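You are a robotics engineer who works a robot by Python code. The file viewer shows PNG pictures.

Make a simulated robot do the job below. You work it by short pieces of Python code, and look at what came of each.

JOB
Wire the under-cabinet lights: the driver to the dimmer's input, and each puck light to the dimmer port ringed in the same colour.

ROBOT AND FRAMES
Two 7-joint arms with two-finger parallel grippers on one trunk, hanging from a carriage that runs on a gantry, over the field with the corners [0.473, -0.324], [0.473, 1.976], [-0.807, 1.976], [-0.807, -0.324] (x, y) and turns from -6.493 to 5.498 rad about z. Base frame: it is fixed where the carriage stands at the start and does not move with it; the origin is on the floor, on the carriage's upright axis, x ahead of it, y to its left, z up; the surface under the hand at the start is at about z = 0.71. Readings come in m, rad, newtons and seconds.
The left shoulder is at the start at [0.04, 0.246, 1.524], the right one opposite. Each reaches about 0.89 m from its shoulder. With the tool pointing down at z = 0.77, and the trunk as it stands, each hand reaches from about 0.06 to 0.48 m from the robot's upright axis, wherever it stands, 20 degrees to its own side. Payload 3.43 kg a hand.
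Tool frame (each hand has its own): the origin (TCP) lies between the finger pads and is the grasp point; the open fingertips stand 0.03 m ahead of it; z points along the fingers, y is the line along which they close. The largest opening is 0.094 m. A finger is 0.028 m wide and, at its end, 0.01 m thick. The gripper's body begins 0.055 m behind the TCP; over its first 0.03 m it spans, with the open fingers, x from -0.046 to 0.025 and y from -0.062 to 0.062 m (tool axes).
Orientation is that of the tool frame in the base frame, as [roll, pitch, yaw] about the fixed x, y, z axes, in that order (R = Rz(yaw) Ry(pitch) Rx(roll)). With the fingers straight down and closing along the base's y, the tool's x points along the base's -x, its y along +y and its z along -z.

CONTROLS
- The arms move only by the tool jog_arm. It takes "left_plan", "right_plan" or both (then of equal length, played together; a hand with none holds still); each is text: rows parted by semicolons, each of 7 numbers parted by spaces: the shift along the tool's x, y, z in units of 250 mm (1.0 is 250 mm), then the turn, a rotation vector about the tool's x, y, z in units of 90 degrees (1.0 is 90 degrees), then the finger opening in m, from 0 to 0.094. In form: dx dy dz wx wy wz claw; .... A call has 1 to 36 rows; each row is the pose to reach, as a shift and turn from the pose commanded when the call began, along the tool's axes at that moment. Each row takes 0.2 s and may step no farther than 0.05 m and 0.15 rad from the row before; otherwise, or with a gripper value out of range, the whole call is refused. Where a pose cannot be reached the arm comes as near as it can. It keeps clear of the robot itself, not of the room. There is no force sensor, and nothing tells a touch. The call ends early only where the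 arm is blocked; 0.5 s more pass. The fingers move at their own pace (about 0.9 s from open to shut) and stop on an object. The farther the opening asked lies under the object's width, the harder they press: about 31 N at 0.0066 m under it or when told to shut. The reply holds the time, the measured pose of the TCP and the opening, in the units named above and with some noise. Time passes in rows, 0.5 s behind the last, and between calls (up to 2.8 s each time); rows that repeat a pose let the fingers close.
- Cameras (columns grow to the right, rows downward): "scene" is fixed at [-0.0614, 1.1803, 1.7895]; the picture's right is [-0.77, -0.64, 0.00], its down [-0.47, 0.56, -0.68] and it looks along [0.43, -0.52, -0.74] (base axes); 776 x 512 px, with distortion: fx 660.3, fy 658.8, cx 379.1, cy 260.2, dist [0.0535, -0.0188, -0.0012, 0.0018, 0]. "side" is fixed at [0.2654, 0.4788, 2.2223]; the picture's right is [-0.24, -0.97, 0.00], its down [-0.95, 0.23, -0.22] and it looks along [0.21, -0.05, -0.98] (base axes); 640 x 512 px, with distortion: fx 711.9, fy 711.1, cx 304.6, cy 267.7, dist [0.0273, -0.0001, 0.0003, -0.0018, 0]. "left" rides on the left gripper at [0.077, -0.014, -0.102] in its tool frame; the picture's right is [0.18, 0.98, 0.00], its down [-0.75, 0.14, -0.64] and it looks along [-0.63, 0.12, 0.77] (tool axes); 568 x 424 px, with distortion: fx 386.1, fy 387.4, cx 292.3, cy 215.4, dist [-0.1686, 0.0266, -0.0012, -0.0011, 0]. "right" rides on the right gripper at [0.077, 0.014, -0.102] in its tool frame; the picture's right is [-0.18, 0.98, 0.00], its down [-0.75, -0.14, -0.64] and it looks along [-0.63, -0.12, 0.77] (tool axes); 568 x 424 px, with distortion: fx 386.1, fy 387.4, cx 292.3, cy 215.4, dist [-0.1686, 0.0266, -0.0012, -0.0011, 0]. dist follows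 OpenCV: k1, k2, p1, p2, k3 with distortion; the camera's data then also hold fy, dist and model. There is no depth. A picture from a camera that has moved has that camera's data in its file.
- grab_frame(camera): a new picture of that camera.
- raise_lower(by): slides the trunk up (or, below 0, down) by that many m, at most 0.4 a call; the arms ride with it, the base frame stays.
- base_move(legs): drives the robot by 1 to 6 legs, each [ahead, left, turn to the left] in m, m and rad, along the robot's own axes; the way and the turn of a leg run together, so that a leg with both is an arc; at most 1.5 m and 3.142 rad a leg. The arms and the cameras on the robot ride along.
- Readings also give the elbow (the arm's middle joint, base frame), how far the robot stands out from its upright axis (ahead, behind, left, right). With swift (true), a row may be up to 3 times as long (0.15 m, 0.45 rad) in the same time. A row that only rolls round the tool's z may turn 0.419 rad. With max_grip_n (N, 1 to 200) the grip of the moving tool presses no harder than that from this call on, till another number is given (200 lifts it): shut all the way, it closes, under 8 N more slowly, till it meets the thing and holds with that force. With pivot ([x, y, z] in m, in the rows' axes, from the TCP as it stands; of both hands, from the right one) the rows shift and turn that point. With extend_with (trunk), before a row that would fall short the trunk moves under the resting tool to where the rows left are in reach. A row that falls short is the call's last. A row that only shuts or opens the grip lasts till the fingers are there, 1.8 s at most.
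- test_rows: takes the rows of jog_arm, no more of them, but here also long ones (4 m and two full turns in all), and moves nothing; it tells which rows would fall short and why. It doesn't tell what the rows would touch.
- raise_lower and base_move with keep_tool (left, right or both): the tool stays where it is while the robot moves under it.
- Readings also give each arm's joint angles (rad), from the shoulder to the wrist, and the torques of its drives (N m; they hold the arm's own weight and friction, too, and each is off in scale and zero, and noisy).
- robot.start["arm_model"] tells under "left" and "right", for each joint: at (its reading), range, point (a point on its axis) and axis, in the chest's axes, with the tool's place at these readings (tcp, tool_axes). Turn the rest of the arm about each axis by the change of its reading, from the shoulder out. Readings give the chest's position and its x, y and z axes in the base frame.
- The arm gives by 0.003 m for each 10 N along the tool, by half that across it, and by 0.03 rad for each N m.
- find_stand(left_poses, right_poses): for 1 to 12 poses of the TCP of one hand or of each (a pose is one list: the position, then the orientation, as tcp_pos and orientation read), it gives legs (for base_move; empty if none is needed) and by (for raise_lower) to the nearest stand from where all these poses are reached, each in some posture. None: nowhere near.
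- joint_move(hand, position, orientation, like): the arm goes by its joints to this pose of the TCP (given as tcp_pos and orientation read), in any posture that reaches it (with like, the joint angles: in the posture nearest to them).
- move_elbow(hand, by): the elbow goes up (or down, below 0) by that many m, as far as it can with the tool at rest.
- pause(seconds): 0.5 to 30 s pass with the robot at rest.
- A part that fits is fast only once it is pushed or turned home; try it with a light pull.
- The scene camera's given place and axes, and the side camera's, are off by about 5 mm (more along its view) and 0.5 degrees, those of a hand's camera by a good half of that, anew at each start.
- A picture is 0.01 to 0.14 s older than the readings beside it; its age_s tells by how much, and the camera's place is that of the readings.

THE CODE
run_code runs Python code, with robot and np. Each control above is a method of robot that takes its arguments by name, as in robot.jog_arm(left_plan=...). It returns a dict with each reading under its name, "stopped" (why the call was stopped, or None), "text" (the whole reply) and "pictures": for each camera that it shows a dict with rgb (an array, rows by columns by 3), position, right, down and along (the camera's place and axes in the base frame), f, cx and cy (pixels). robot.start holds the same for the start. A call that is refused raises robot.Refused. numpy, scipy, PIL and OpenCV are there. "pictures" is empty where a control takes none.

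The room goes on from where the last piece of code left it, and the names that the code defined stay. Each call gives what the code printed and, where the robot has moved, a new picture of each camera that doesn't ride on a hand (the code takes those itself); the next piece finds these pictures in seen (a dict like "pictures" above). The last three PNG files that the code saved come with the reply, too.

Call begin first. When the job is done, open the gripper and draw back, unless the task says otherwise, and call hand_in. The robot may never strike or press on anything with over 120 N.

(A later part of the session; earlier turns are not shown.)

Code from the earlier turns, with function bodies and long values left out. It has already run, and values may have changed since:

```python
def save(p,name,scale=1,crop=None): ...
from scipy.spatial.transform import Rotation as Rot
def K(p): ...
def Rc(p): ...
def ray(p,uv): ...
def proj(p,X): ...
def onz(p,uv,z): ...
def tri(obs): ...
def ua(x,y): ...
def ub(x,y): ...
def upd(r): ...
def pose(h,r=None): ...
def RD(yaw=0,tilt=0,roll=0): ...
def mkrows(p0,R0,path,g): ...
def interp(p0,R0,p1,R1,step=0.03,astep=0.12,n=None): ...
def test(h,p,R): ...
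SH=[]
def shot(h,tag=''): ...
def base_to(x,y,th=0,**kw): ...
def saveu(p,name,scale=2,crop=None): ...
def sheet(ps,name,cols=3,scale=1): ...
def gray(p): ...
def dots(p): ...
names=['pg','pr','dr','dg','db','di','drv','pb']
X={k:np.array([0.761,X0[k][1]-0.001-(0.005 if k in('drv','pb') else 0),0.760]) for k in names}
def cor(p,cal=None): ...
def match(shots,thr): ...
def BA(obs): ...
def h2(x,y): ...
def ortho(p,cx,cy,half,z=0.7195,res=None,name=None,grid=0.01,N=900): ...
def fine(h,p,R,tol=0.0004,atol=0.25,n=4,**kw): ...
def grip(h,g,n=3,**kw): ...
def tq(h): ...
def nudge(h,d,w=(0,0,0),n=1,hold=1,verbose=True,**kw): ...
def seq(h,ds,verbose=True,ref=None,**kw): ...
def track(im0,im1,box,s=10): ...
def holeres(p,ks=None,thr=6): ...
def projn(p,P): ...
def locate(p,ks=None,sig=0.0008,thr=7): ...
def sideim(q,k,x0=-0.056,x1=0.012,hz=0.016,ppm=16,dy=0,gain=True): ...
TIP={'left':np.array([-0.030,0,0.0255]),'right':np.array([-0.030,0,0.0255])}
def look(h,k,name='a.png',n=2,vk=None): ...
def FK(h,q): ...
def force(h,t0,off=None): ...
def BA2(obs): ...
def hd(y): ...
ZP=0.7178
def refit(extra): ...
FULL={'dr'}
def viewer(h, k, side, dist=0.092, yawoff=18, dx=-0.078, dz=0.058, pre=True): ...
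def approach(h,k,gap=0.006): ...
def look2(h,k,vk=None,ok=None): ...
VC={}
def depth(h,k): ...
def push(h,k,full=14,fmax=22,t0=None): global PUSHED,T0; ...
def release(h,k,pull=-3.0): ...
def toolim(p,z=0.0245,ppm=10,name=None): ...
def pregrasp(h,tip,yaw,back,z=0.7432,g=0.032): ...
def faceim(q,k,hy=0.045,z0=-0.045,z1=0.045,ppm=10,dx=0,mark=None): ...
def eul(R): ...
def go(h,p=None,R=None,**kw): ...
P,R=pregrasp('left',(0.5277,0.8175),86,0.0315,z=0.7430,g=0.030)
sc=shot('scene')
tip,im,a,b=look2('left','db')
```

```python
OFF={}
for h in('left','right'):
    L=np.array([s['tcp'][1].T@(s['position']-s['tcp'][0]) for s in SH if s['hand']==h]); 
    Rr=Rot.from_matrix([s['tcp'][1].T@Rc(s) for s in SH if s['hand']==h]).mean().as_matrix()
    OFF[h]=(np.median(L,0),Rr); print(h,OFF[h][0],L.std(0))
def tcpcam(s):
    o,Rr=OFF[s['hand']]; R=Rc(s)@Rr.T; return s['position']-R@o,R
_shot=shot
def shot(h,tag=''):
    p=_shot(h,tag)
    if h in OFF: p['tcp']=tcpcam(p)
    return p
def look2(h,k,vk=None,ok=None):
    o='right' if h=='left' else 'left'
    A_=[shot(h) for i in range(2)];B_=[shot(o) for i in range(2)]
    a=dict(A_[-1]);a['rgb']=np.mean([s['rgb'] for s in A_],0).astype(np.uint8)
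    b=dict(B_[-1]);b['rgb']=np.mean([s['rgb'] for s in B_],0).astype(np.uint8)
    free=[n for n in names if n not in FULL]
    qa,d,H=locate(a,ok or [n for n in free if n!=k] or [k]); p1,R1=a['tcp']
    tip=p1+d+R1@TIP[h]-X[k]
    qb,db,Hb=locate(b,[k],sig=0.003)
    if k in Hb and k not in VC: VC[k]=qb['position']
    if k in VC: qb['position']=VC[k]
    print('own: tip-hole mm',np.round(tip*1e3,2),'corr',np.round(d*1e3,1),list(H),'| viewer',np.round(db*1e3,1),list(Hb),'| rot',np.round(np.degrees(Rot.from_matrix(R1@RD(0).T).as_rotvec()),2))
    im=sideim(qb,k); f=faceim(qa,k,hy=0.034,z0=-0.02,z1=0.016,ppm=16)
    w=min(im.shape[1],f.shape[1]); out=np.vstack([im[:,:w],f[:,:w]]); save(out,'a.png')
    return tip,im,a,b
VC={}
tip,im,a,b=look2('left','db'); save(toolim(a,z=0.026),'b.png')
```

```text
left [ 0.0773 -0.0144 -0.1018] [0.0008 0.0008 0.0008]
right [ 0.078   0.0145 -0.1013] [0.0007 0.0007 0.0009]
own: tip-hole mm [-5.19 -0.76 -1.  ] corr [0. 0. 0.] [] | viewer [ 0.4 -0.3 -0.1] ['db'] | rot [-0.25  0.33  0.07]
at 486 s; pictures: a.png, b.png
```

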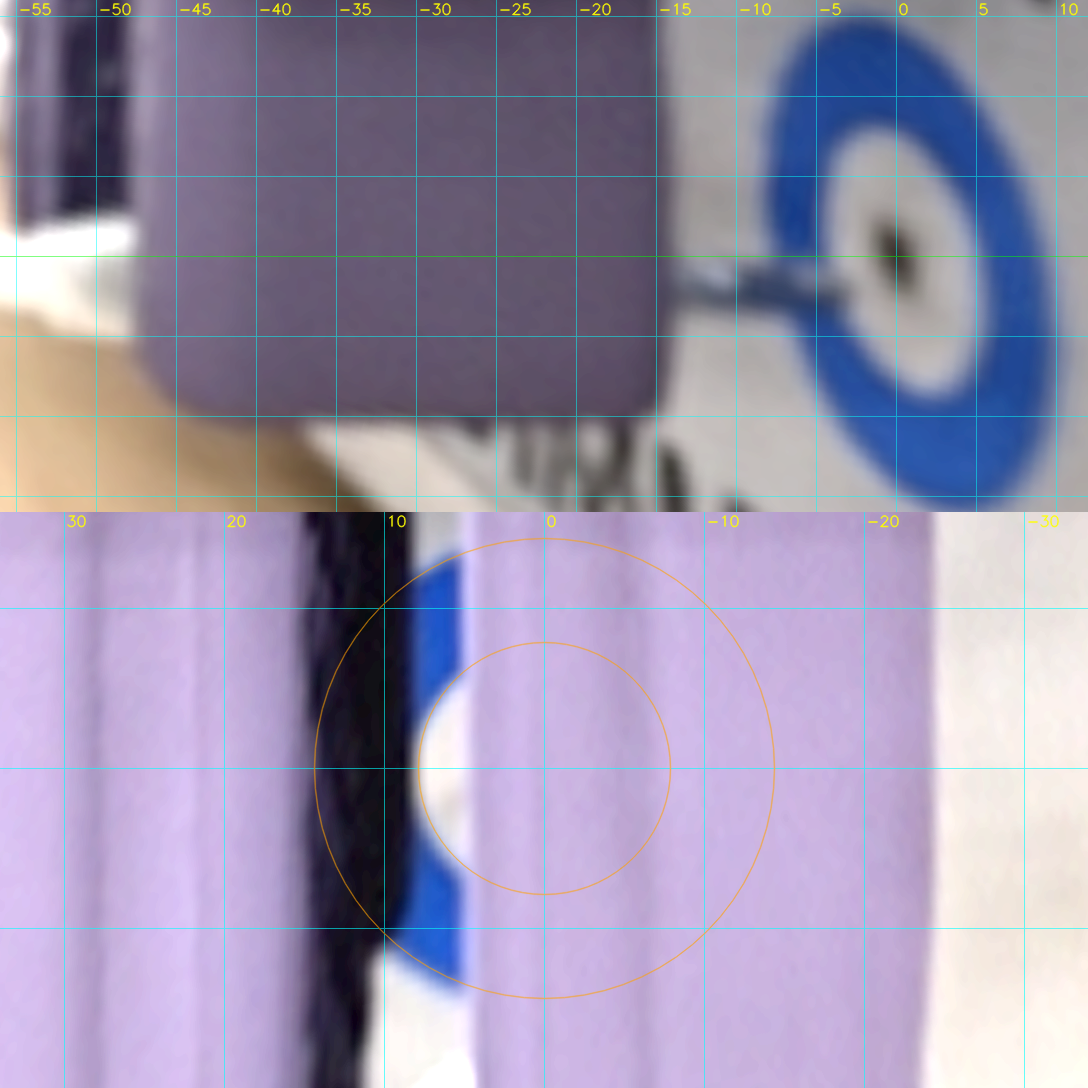

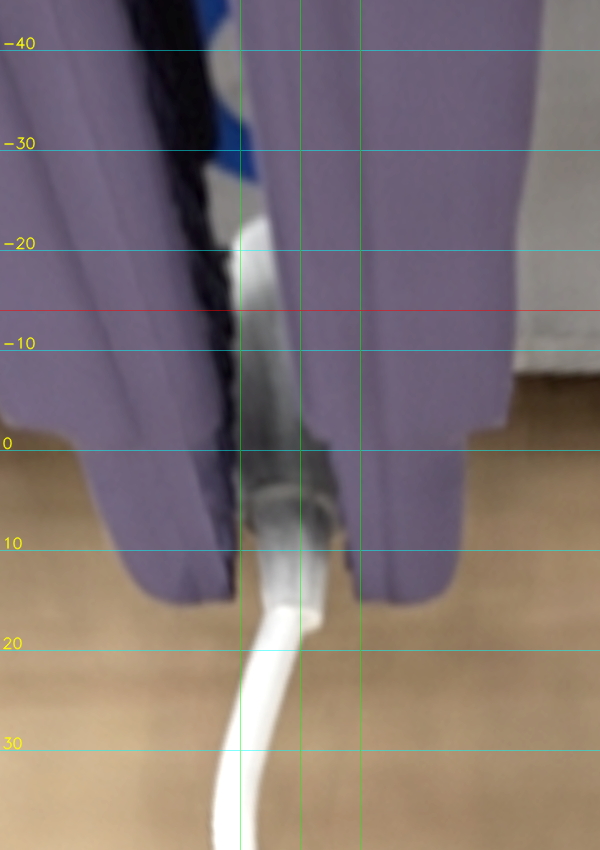

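```python
TIP['left']=np.array([-0.0333,0.0006,0.0268])
nudge('left',[0.001,0.0004,0.0021],n=2)
tip,im,a,b=look2('left','db')
```

```text
cmd [1.  0.4 2.1] got [0.8 0.5 0.9] rot [0. 0. 0.] at [0.7244 0.3662 0.7886] tq [13.7   0.38 -0.12  7.27  0.12  0.  ]
own: tip-hole mm [-1.24  0.77 -0.32] corr [0. 0. 0.] [] | viewer [0. 0. 0.] [] | rot [-0.27  0.28 -0.1 ]
at 487 s; pictures: scene, side, a.png
```

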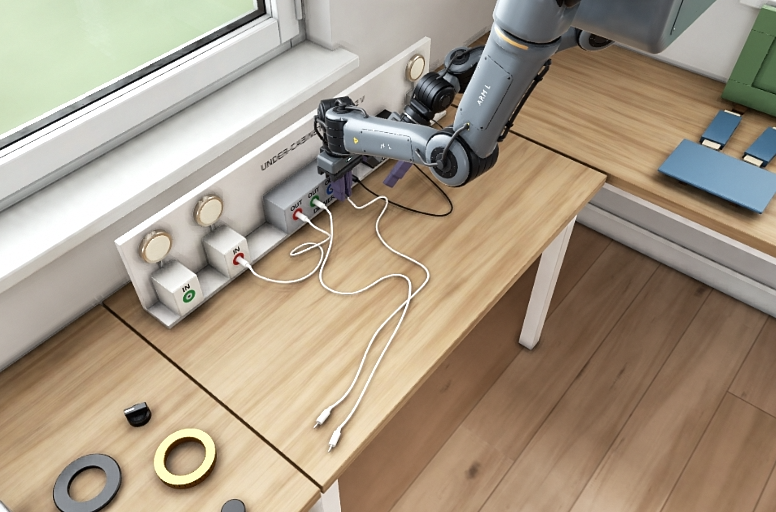

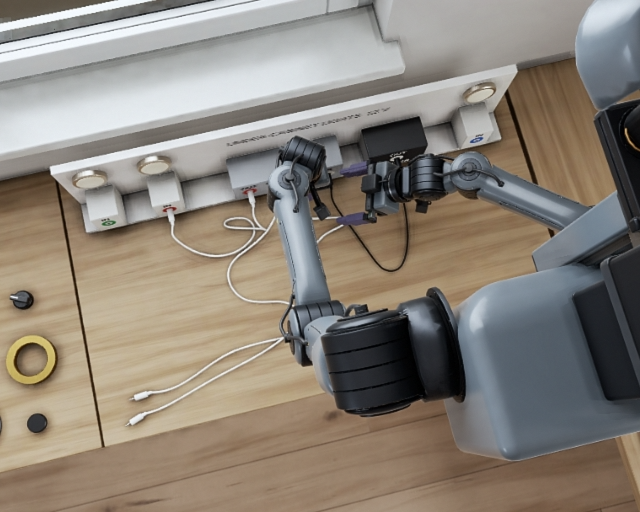

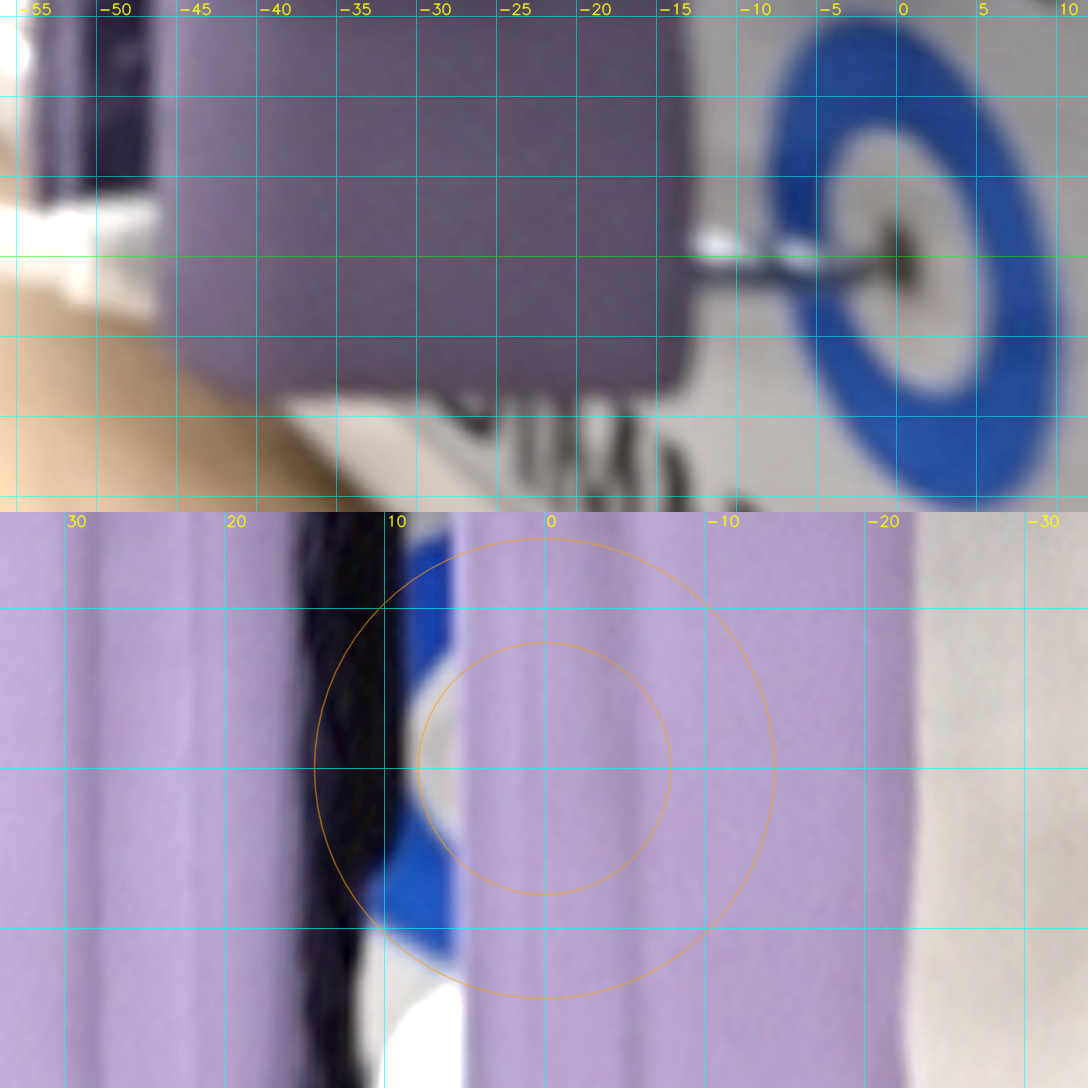

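```python
ok=push('left','db'); print(ok)
if ok:
    release('left','db')
tip,im,a,b=look2('left','db'); saveu(b,'b.png',2)
```

```text
2 depth [-0.4 -0.1  0.2] F [-0.2  0.1  0.1]
4 depth [1.  0.5 1.3] F [ 0.1 -0.1  0.2]
6 depth [2.6 0.2 0.2] F [ 1.  -0.9 -0. ]
8 depth [ 4.4 -0.3  0.4] F [ 2.2 -0.4 -0.7]
10 depth [ 5.4  0.1 -1.2] F [ 4.3 -0.3 -2.1]
12 depth [ 7.5  1.  -1.4] F [ 3.1 -0.4  0.4]
14 depth [ 7.6  1.9 -0.6] F [ 5.1 -0.4 -0.2]
16 depth [ 9.1  1.2 -0.9] F [ 8.3 -0.2 -4.5]
18 depth [ 9.9  0.6 -0.1] F [10.8 -0.1 -5.9]
20 depth [12.7  0.4 -0.8] F [ 9.5 -0.1 -5.1]
22 depth [14.7  1.  -0.3] F [10.7  0.6 -5.4]
24 depth [14.9  1.  -0.7] F [14.3  0.6 -7.2]
True
ease [14.9  1.  -0.6] [ 9.9 -0.2 -3.5]
ease [14.8  1.  -0.6] [ 7.9 -0.1 -3.5]
ease [14.9  1.  -0.6] [ 2.2 -0.4  1.7]
ease [14.9  1.  -0.6] [-0.9 -0.2  4.4]
ease [14.2  1.4 -0.6] [-3.8 -0.2  6.4]
re-press [ 6.0546 -0.2725 -0.0337] [14.2468  1.4886 -0.6286]
[ 2.5961 -0.3682  1.4377]
left opening 0.0336 [0.7434 0.365  0.7908]
held in pull: True
own: tip-hole mm [ 7.26  0.98 50.05] corr [0. 0. 0.] [] | viewer [0. 0. 0.] [] | rot [-0.17  0.36  0.36]
at 506 s; pictures: scene, side, a.png, b.png
```

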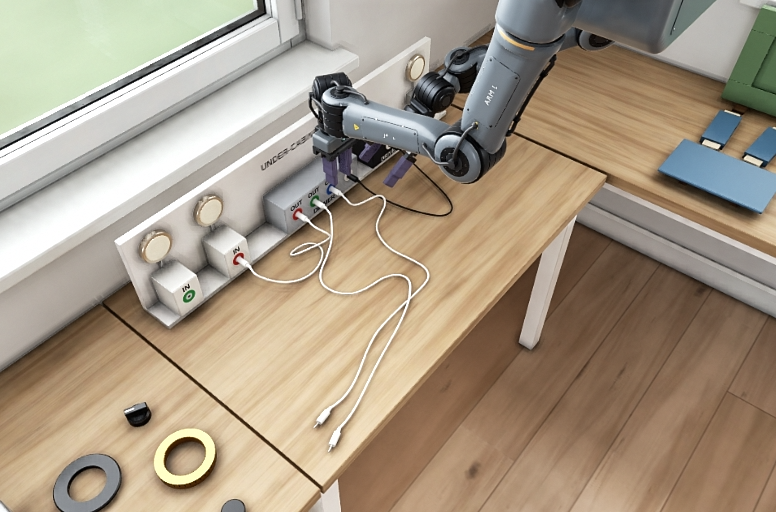

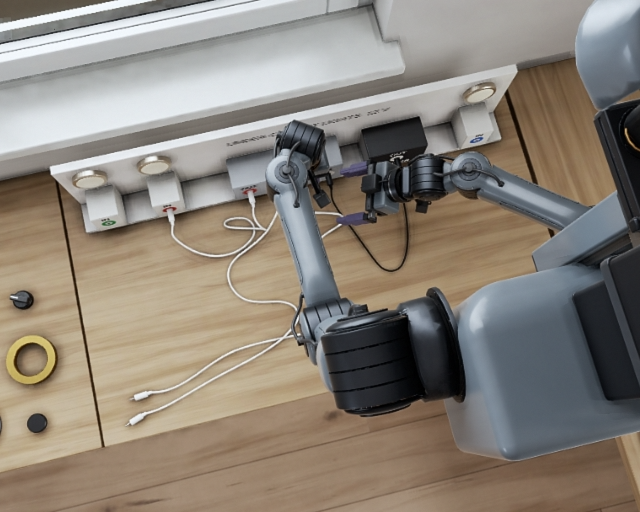

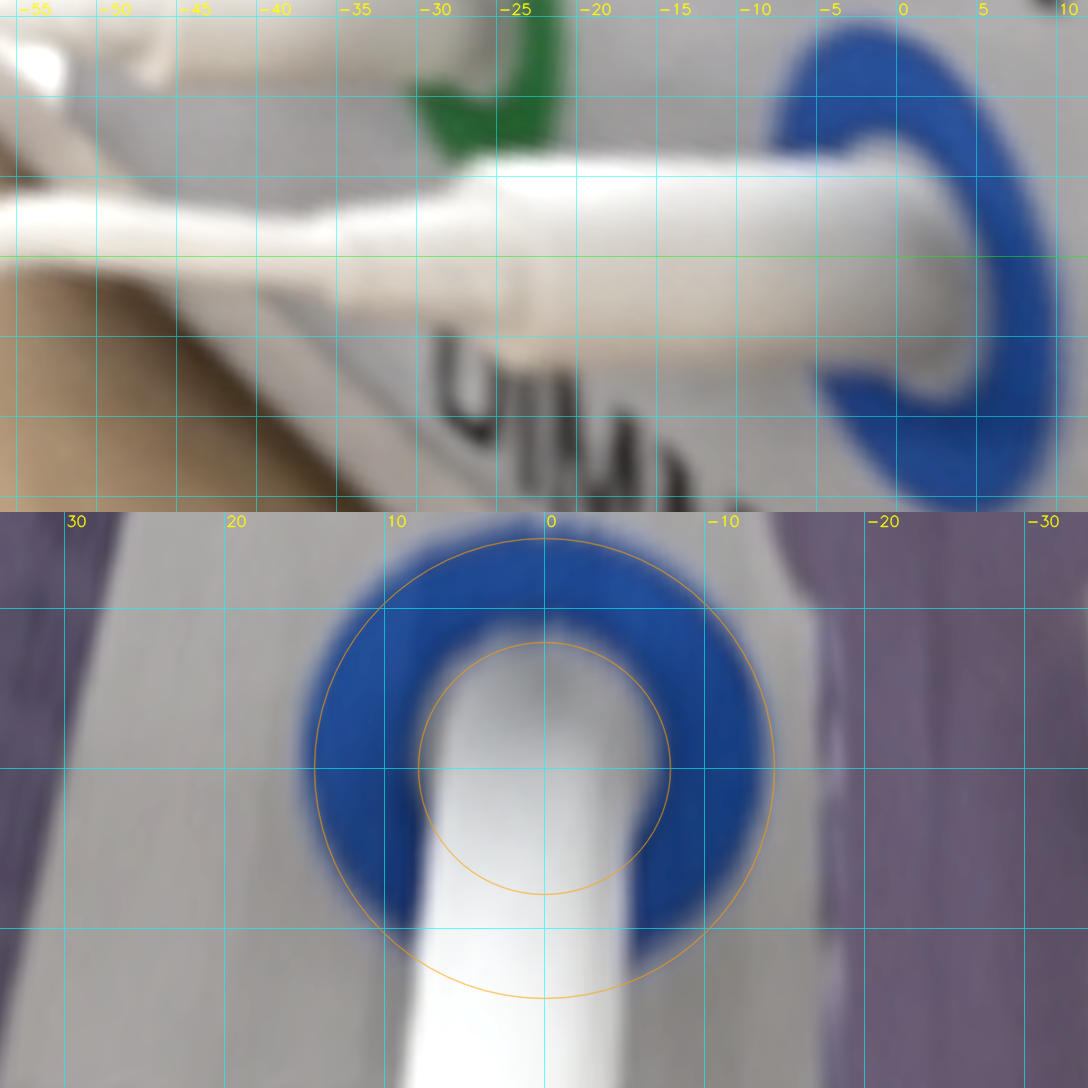

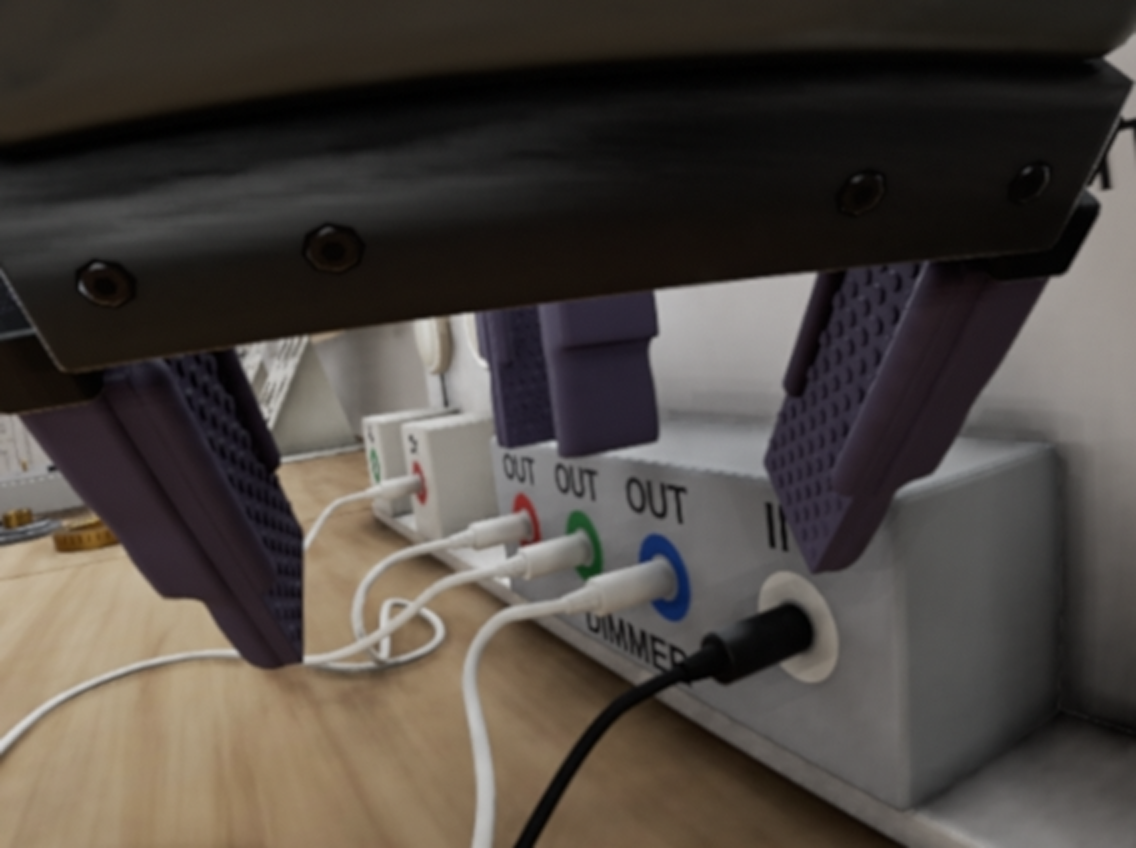

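```python
go('right',[0.60,0.10,0.92],RD(60,40))
go('right',[0.58,-0.08,0.95],RD(30,25))
go('left',[0.62,0.41,0.89],RD(10))
base_to(0.06,0.52)
go('left',[0.355,0.80,0.80],RD(108),g=0.06); a=shot('left')
ortho(cor(a),0.37,0.80,0.05,z=ZP,name='b.png')
P,R=pregrasp('left',(0.342,0.835),108,0.0315,z=0.7430,g=0.030)
```

```text
right at [0.6013 0.0992 0.9177] err mm [ 1.3 -0.8 -2.3] deg 0.16 open 0.0939 q [-0.105, 0.524, -0.627, 1.979, -0.634, -0.705, 0.433]
right at [ 0.5787 -0.0799  0.9513] err mm [-1.3  0.1  1.3] deg 0.28 open 0.0939 q [-0.332, 0.796, -0.265, 2.244, -0.888, -0.892, 1.117]
left at [0.6203 0.4108 0.8905] err mm [0.3 0.8 0.5] deg 0.46 open 0.0336 q [-0.185, -0.145, 0.312, 1.881, -0.691, -1.686, 0.524]
base [0.0558, 0.52, 0.004] [0.4058 0.7947 0.8902] [0.3664 0.3028 0.9502]
left at [0.3541 0.8    0.7983] err mm [-0.9  0.  -1.7] deg 0.24 open 0.0597 q [-0.346, -0.075, 0.113, 1.744, 0.152, -1.389, 1.6]
left at [0.3517 0.8043 0.7777] err mm [-0.  -0.7 -0.3] deg 0.33 open 0.0297 q [-0.34, -0.068, 0.134, 1.681, 0.079, -1.326, 1.653]
left at [0.3513 0.8056 0.757 ] err mm [-0.4  0.6  2. ] deg 0.33 open 0.0297 q [-0.312, -0.066, 0.14, 1.597, 0.082, -1.283, 1.649]
left at [0.3503 0.804  0.7436] err mm [-1.4 -1.   0.6] deg 0.29 open 0.0297 q [-0.3, -0.073, 0.152, 1.546, 0.077, -1.232, 1.642]
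F [ 0.147   0.0289 -0.3816]
at 521 s; pictures: scene, side, b.png, a.png
```

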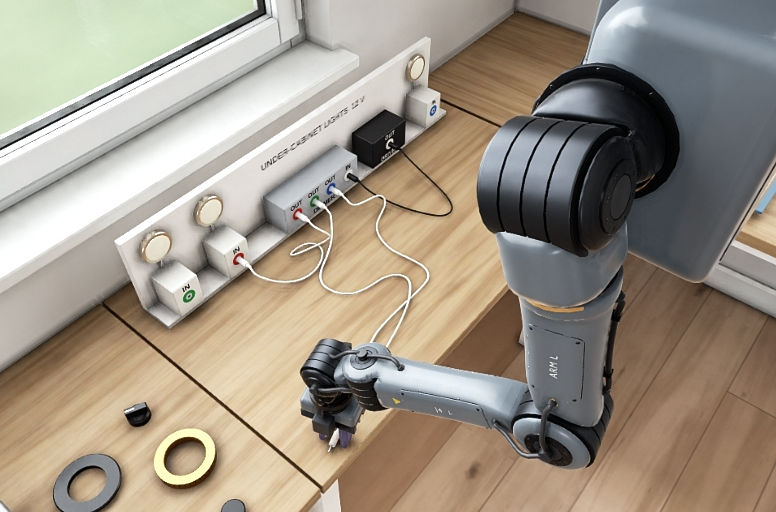

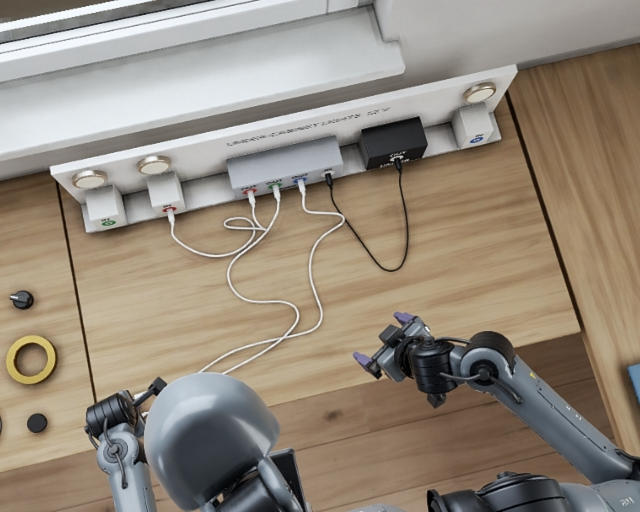

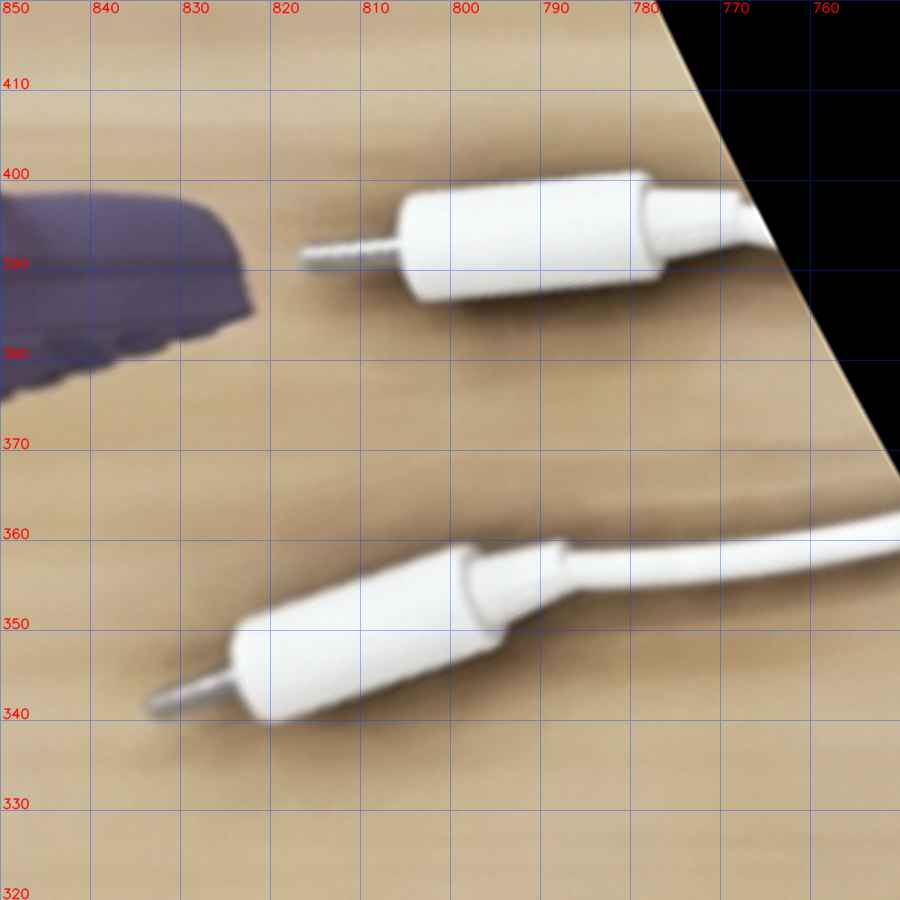

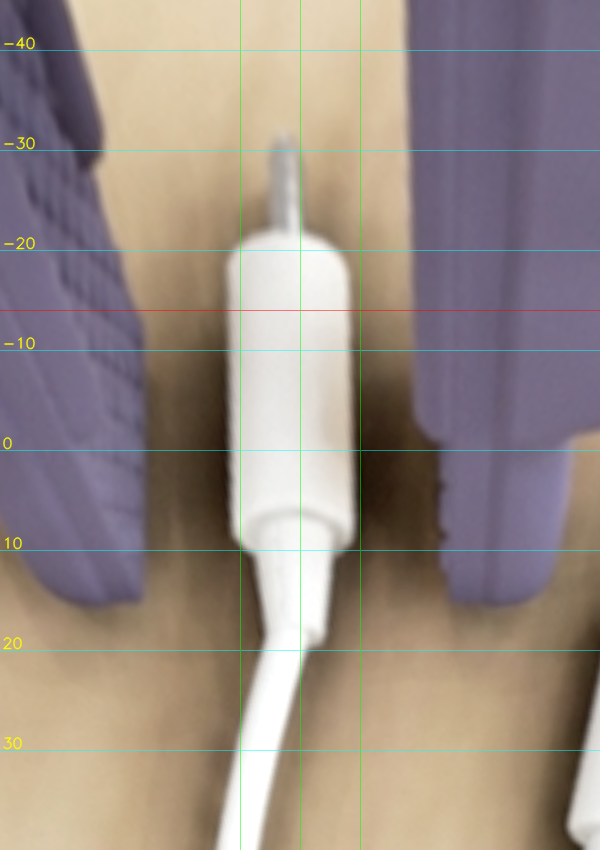

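```python
grip('left',0.0)
TIP['left']=np.array([-0.032,0.0006,0.0258])
go('left',P+[0,-0.002,0.03],R,step=0.01)
go('left',[0.38,0.77,0.87],RD(100),step=0.015,astep=0.08)
go('left',[0.48,0.74,0.94],RD(80),step=0.015,astep=0.08)
go('left',[0.56,0.76,0.91],RD(55),step=0.015,astep=0.08)
base_to(0.27,0.555,keep_tool='left')
sc=shot('scene'); save(sc,'a.png',3,(130,130,480,460))
go('left',[0.66,0.78,0.84],RD(15),step=0.015,astep=0.08)
go('left',[0.70,0.782,0.80],RD(0),step=0.015,astep=0.08)
```

```text
left opening 0.0105 [0.3503 0.804  0.7436]
left at [0.3528 0.8038 0.7729] err mm [ 1.1  0.8 -0.1] deg 0.36 open 0.0105 q [-0.323, -0.066, 0.129, 1.648, 0.099, -1.323, 1.641]
left at [0.3823 0.7703 0.8679] err mm [ 2.3  0.3 -2.1] deg 0.39 open 0.0105 q [-0.319, 0.019, -0.037, 1.915, 0.138, -1.59, 1.646]
left at [0.479  0.7414 0.9431] err mm [-1.   1.4  3.1] deg 0.45 open 0.0105 q [-0.016, 0.0, -0.07, 1.834, 0.023, -1.819, 1.44]
left at [0.5613 0.7594 0.9079] err mm [ 1.3 -0.6 -2.1] deg 0.50 open 0.0105 q [0.218, -0.007, 0.01, 1.463, -0.148, -1.682, 1.093]
base [0.2678, 0.5538, -0.004] [0.56   0.7595 0.9083] [0.5789 0.3352 0.9503]
left at [0.6592 0.7799 0.8384] err mm [-0.8 -0.1 -1.6] deg 0.23 open 0.0105 q [-0.094, 0.01, 0.028, 1.63, -0.463, -1.536, 0.698]
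left at [0.7003 0.7819 0.8004] err mm [ 0.3 -0.1  0.4] deg 0.46 open 0.0105 q [0.061, 0.089, -0.052, 1.361, -0.525, -1.398, 0.56]
at 538 s; pictures: scene, side, a.png
```

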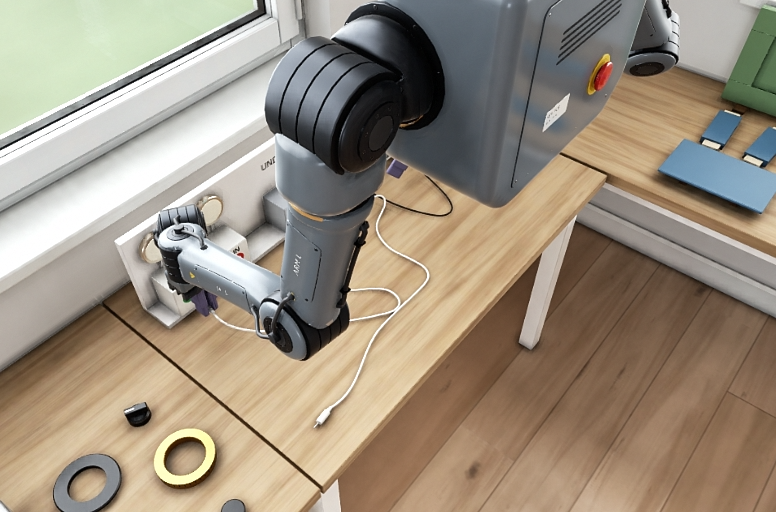

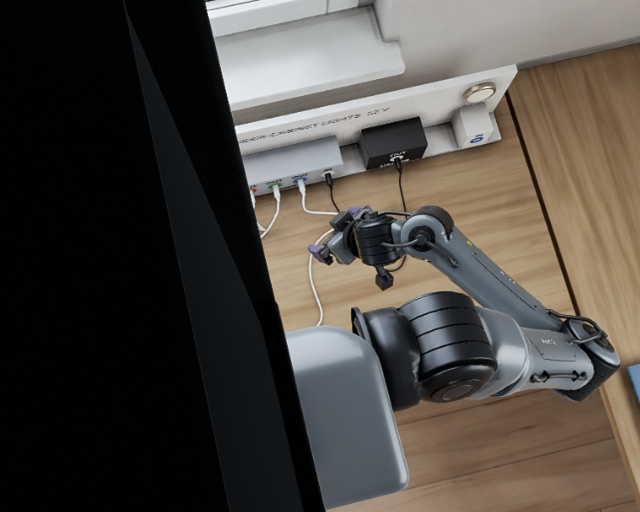

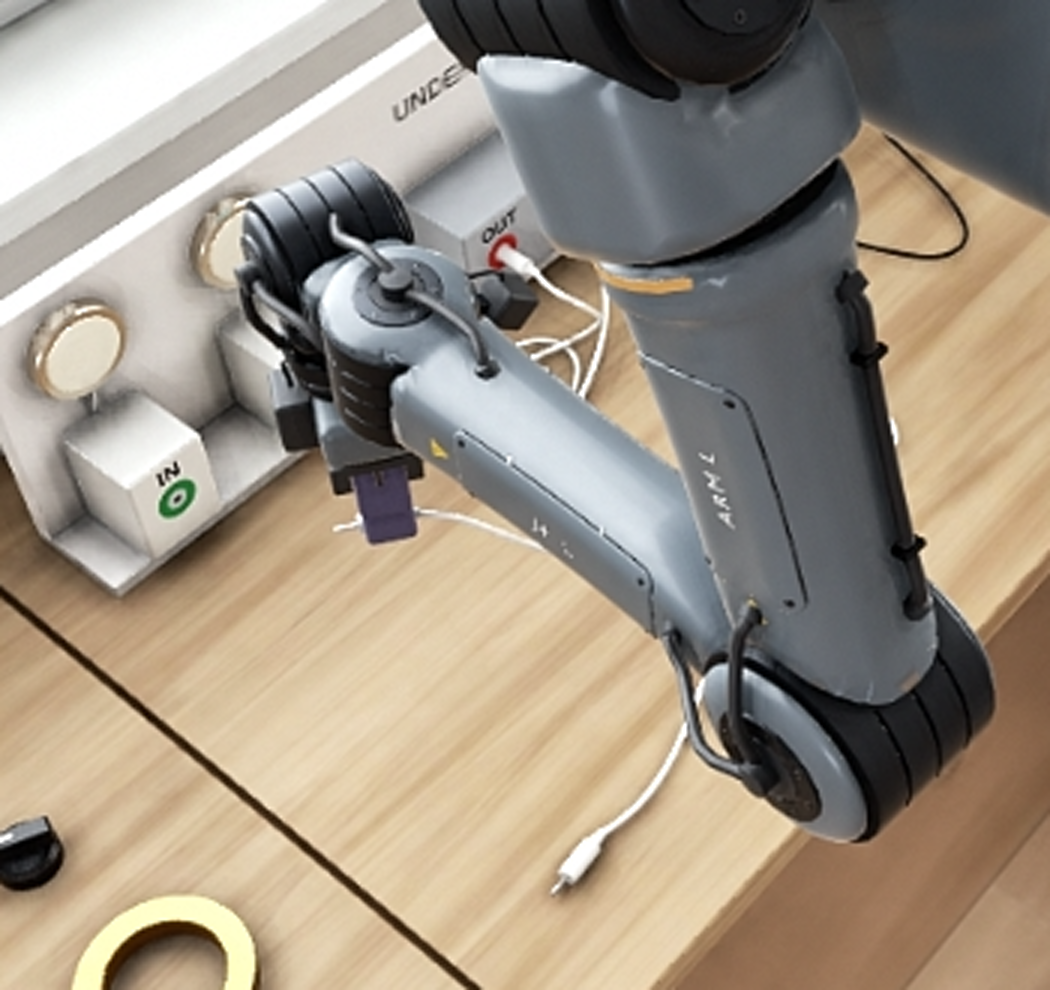

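```python
go('right',[0.60,0.48,0.93],RD(60,40),g=0.094)
viewer('right','pg',-1)
approach('left','pg',gap=0.005)
tip,im,a,b=look2('left','pg'); saveu(b,'b.png',2); save(toolim(a,z=0.026),'c.png')
```

```text
right at [0.6003 0.4807 0.9327] err mm [0.3 0.7 2.7] deg 0.44 open 0.0939 q [-0.143, 0.593, -0.539, 2.04, -0.712, -0.667, 0.496]
right at [0.6595 0.6499 0.858 ] err mm [-2.3 -0.  -2.8] deg 0.41 open 0.0939 q [0.182, 0.176, -0.784, 1.408, -0.616, -0.513, 0.168]
right at [0.6822 0.6902 0.8213] err mm [0.4 0.3 0.5] deg 0.17 open 0.0939 q [0.276, 0.035, -0.831, 1.115, -0.525, -0.426, 0.077]
left at [0.7157 0.7811 0.7883] err mm [ 0.9 -0.2 -0.3] deg 0.44 open 0.0105 q [0.112, 0.098, -0.082, 1.269, -0.492, -1.34, 0.557]
left at [0.7206 0.7815 0.7877] err mm [-2.2  0.2 -0.9] deg 0.33 open 0.0105 q [0.133, 0.098, -0.086, 1.241, -0.49, -1.335, 0.548]
own: tip-hole mm [-6.62 -0.96 -1.29] corr [0. 0. 0.] [] | viewer [0.1 0.3 0.9] ['pg'] | rot [-0.18 -0.18 -0.25]
at 545 s; pictures: scene, side, a.png, b.png, c.png
```

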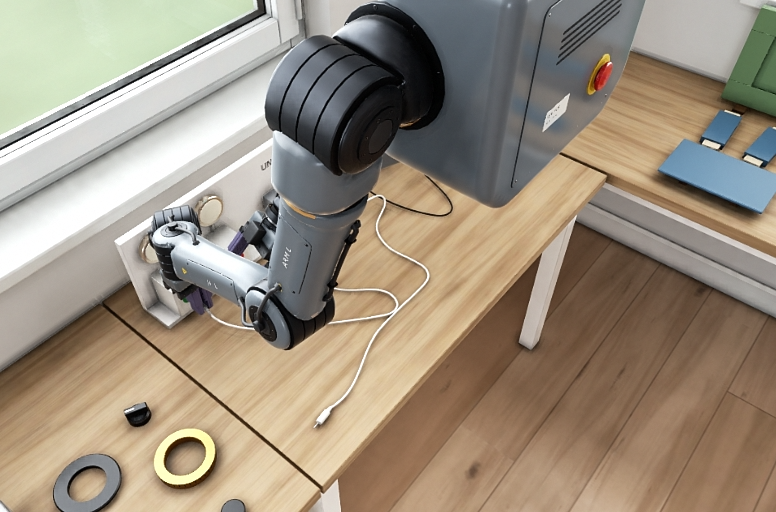

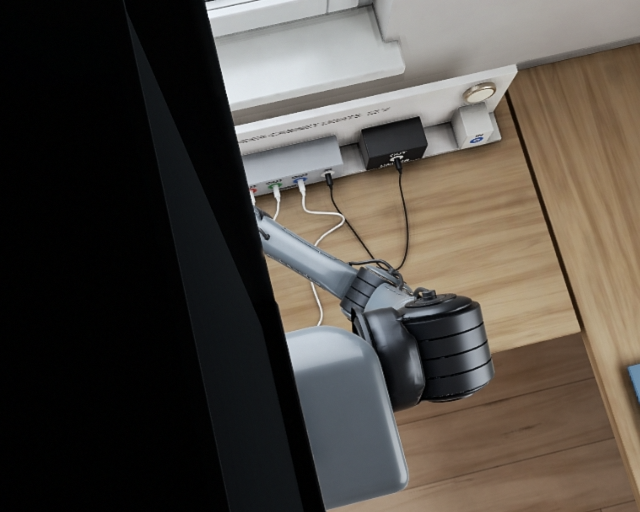

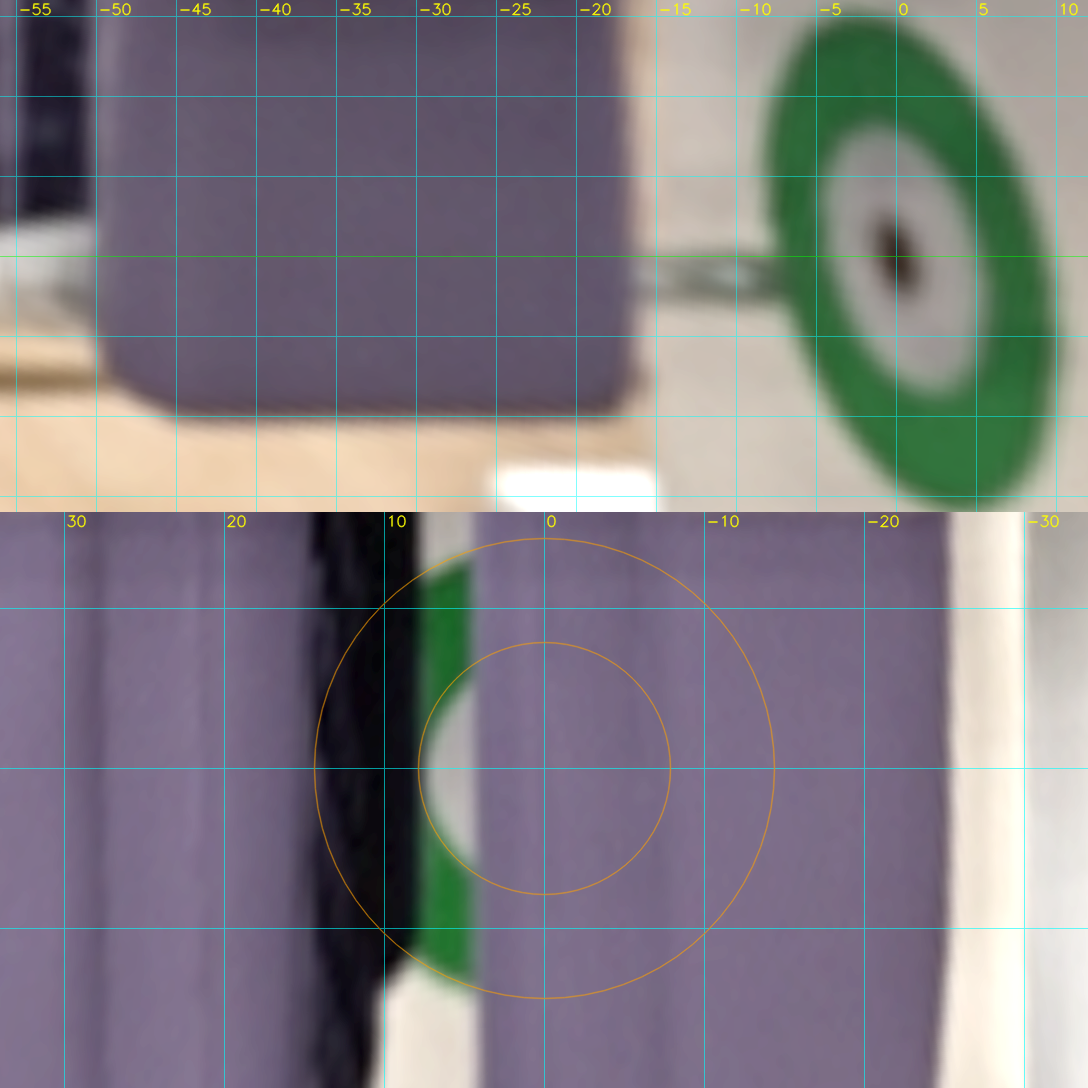

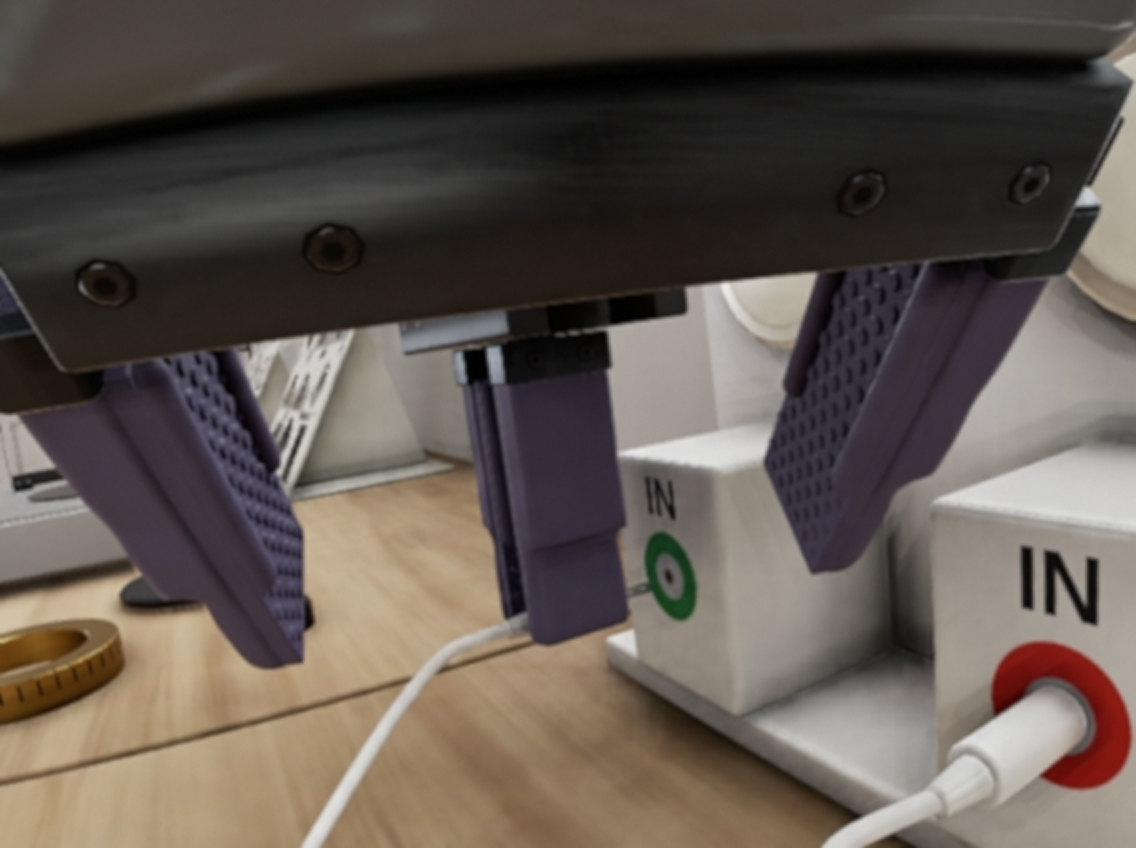

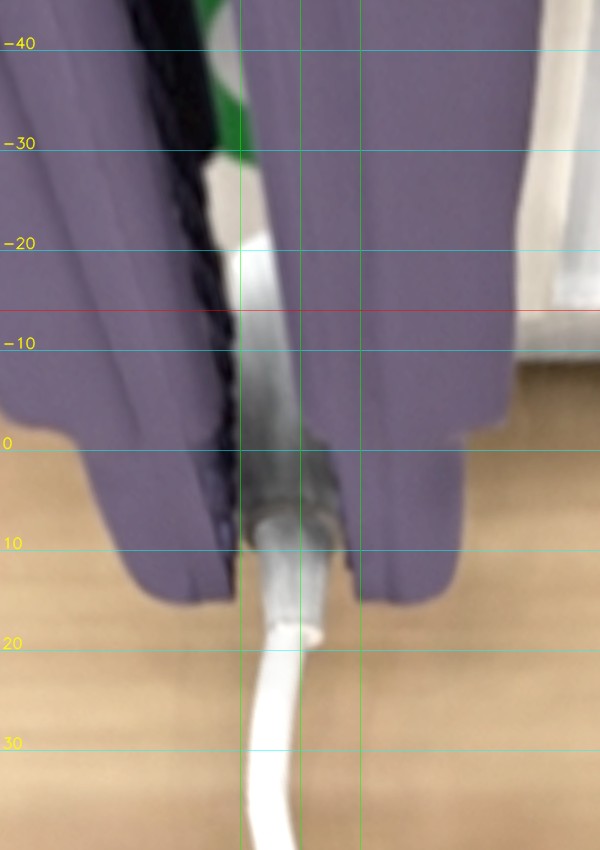

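```python
nudge('left',[0.004,0.0004,0.0012],n=3)
tip,im,a,b=look2('left','pg')
```

```text
cmd [4.  0.4 1.2] got [ 3.3 -1.1  1.7] rot [0. 0. 0.] at [0.7239 0.7804 0.7894] tq [13.55  0.15  0.2   7.71 -0.01 -0.14]
own: tip-hole mm [-3.22 -2.49  1.63] corr [0. 0. 0.] [] | viewer [0. 0. 0.] [] | rot [-0.13 -0.24 -0.17]
at 546 s; pictures: scene, side, a.png
```

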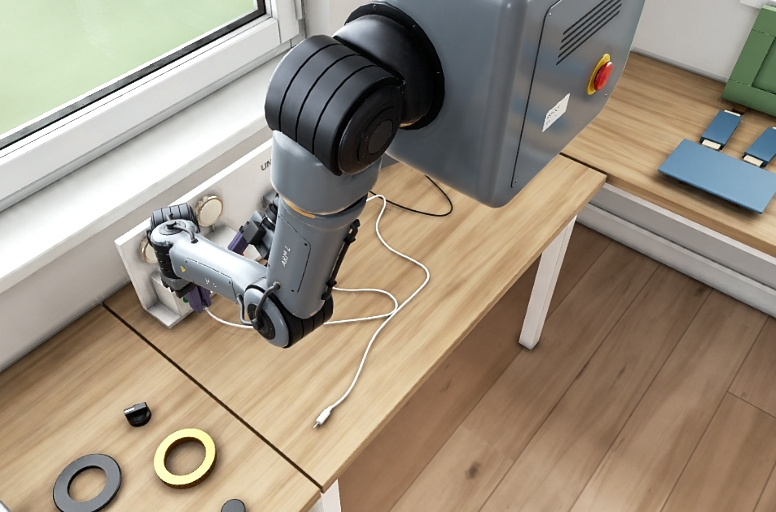

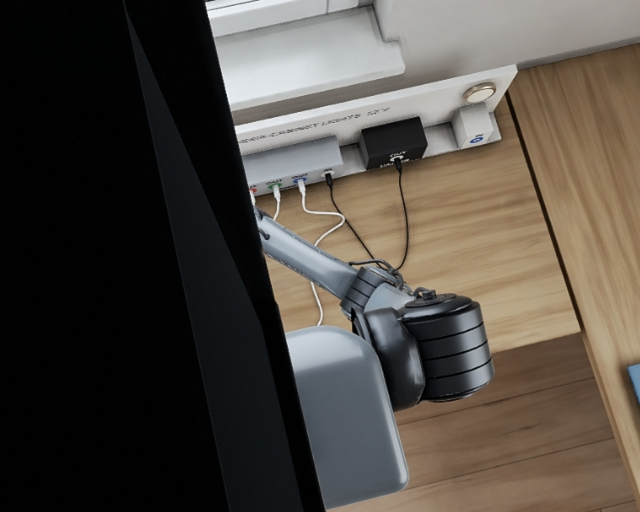

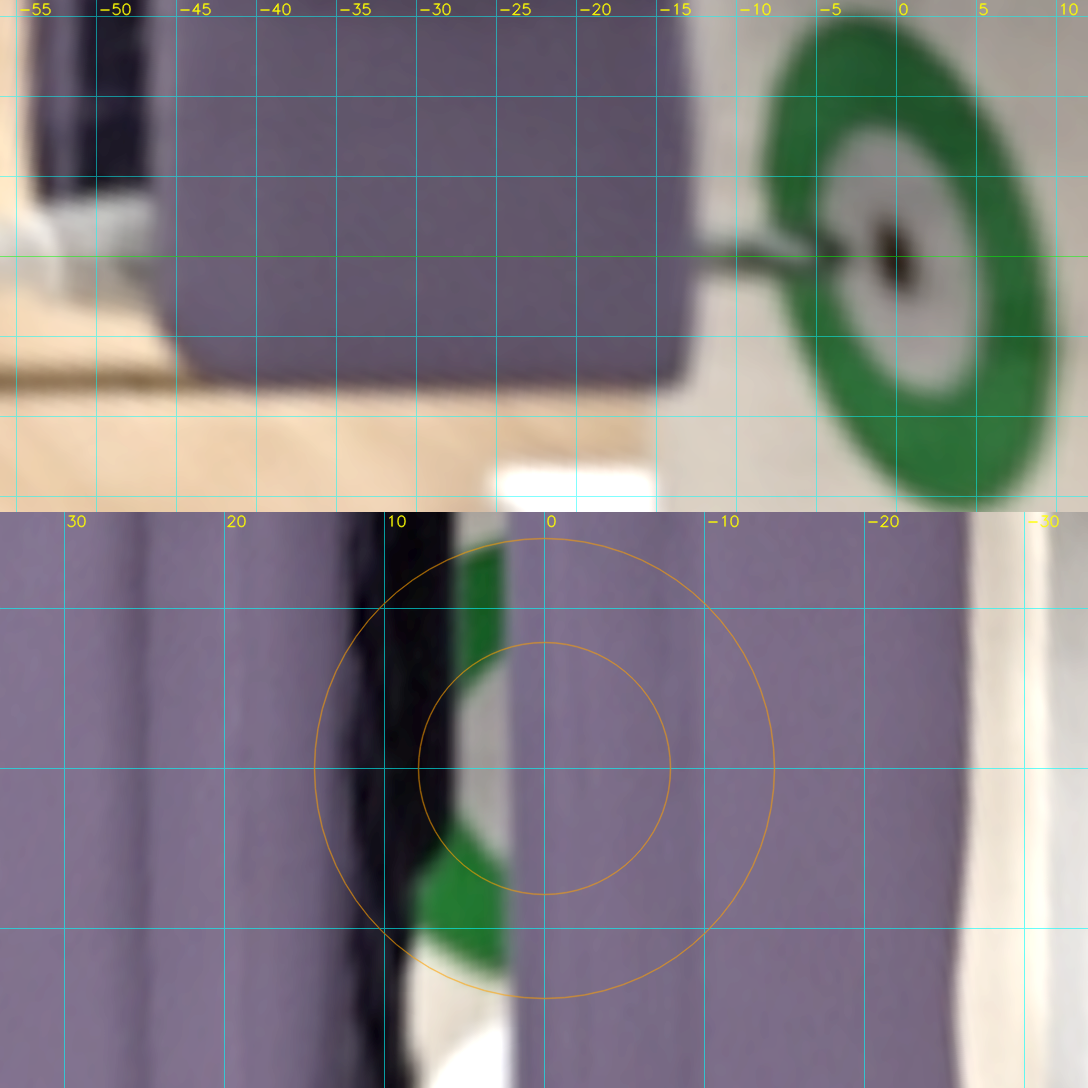

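```python
nudge('left',[0.001,0.0005,0.0],n=1)
ok=push('left','pg'); print(ok)
if ok:
    release('left','pg')
tip,im,a,b=look2('left','pg'); saveu(b,'b.png',2)
```

```text
cmd [1.  0.5 0. ] got [ 0.8  1.5 -1.3] rot [0. 0. 0.] at [0.7247 0.7819 0.7881] tq [13.61  1.04 -0.07  7.32  0.14  0.01]
2 depth [0.5 1.2 0.5] F [-0.4 -0.2  0.3]
4 depth [ 2.  -0.5 -0.4] F [-0.2 -0.2  0.3]
6 depth [4.9 1.6 0.5] F [ 1.5 -0.1 -0.1]
8 depth [ 5.1 -0.6 -0.1] F [ 3.7 -0.2 -0.9]
10 depth [ 7.3  0.1 -0.3] F [ 2.6  0.1 -0.4]
12 depth [ 7.6  0.1 -0.3] F [ 3.9  0.6 -1.9]
14 depth [ 8.2 -1.4  1.1] F [ 6.4  0.6 -3.2]
16 depth [9.5 0.4 0.7] F [ 8.5  0.5 -4. ]
18 depth [ 9.9 -0.5  0.4] F [11.3  0.5 -5.4]
20 depth [14.3 -0.8  0.4] F [ 9.5  0.8 -5.1]
22 depth [14.6 -0.8  0.4] F [10.4  1.3 -5.1]
24 depth [14.7 -0.8  0.4] F [13.3  1.  -6.9]
26 depth [15.2  0.7  0.9] F [17.2  0.3 -8.7]
True
ease [15.2  0.7  0.9] [15.1 -0.  -7.8]
ease [15.2  0.6  1. ] [ 8.7 -0.1 -2.8]
ease [15.3  0.7  1.1] [ 5.8  0.1 -0.7]
ease [15.2  0.7  1.1] [2.9 0.2 1.3]
ease [15.1  0.6  1.1] [-1.6  0.9  4.1]
ease [15.1  0.7  1.1] [-3.4  0.4  5.5]
re-press [ 6.4803  1.2732 -0.6235] [15.104   0.72    0.9951]
[1.1518 0.4637 2.6068]
left opening 0.0335 [0.7435 0.7824 0.7903]
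held in pull: True
own: tip-hole mm [ 7.38  0.57 51.97] corr [0. 0. 0.] [] | viewer [0. 0. 0.] [] | rot [-0.15  0.26 -0.22]
at 566 s; pictures: scene, side, a.png, b.png
```

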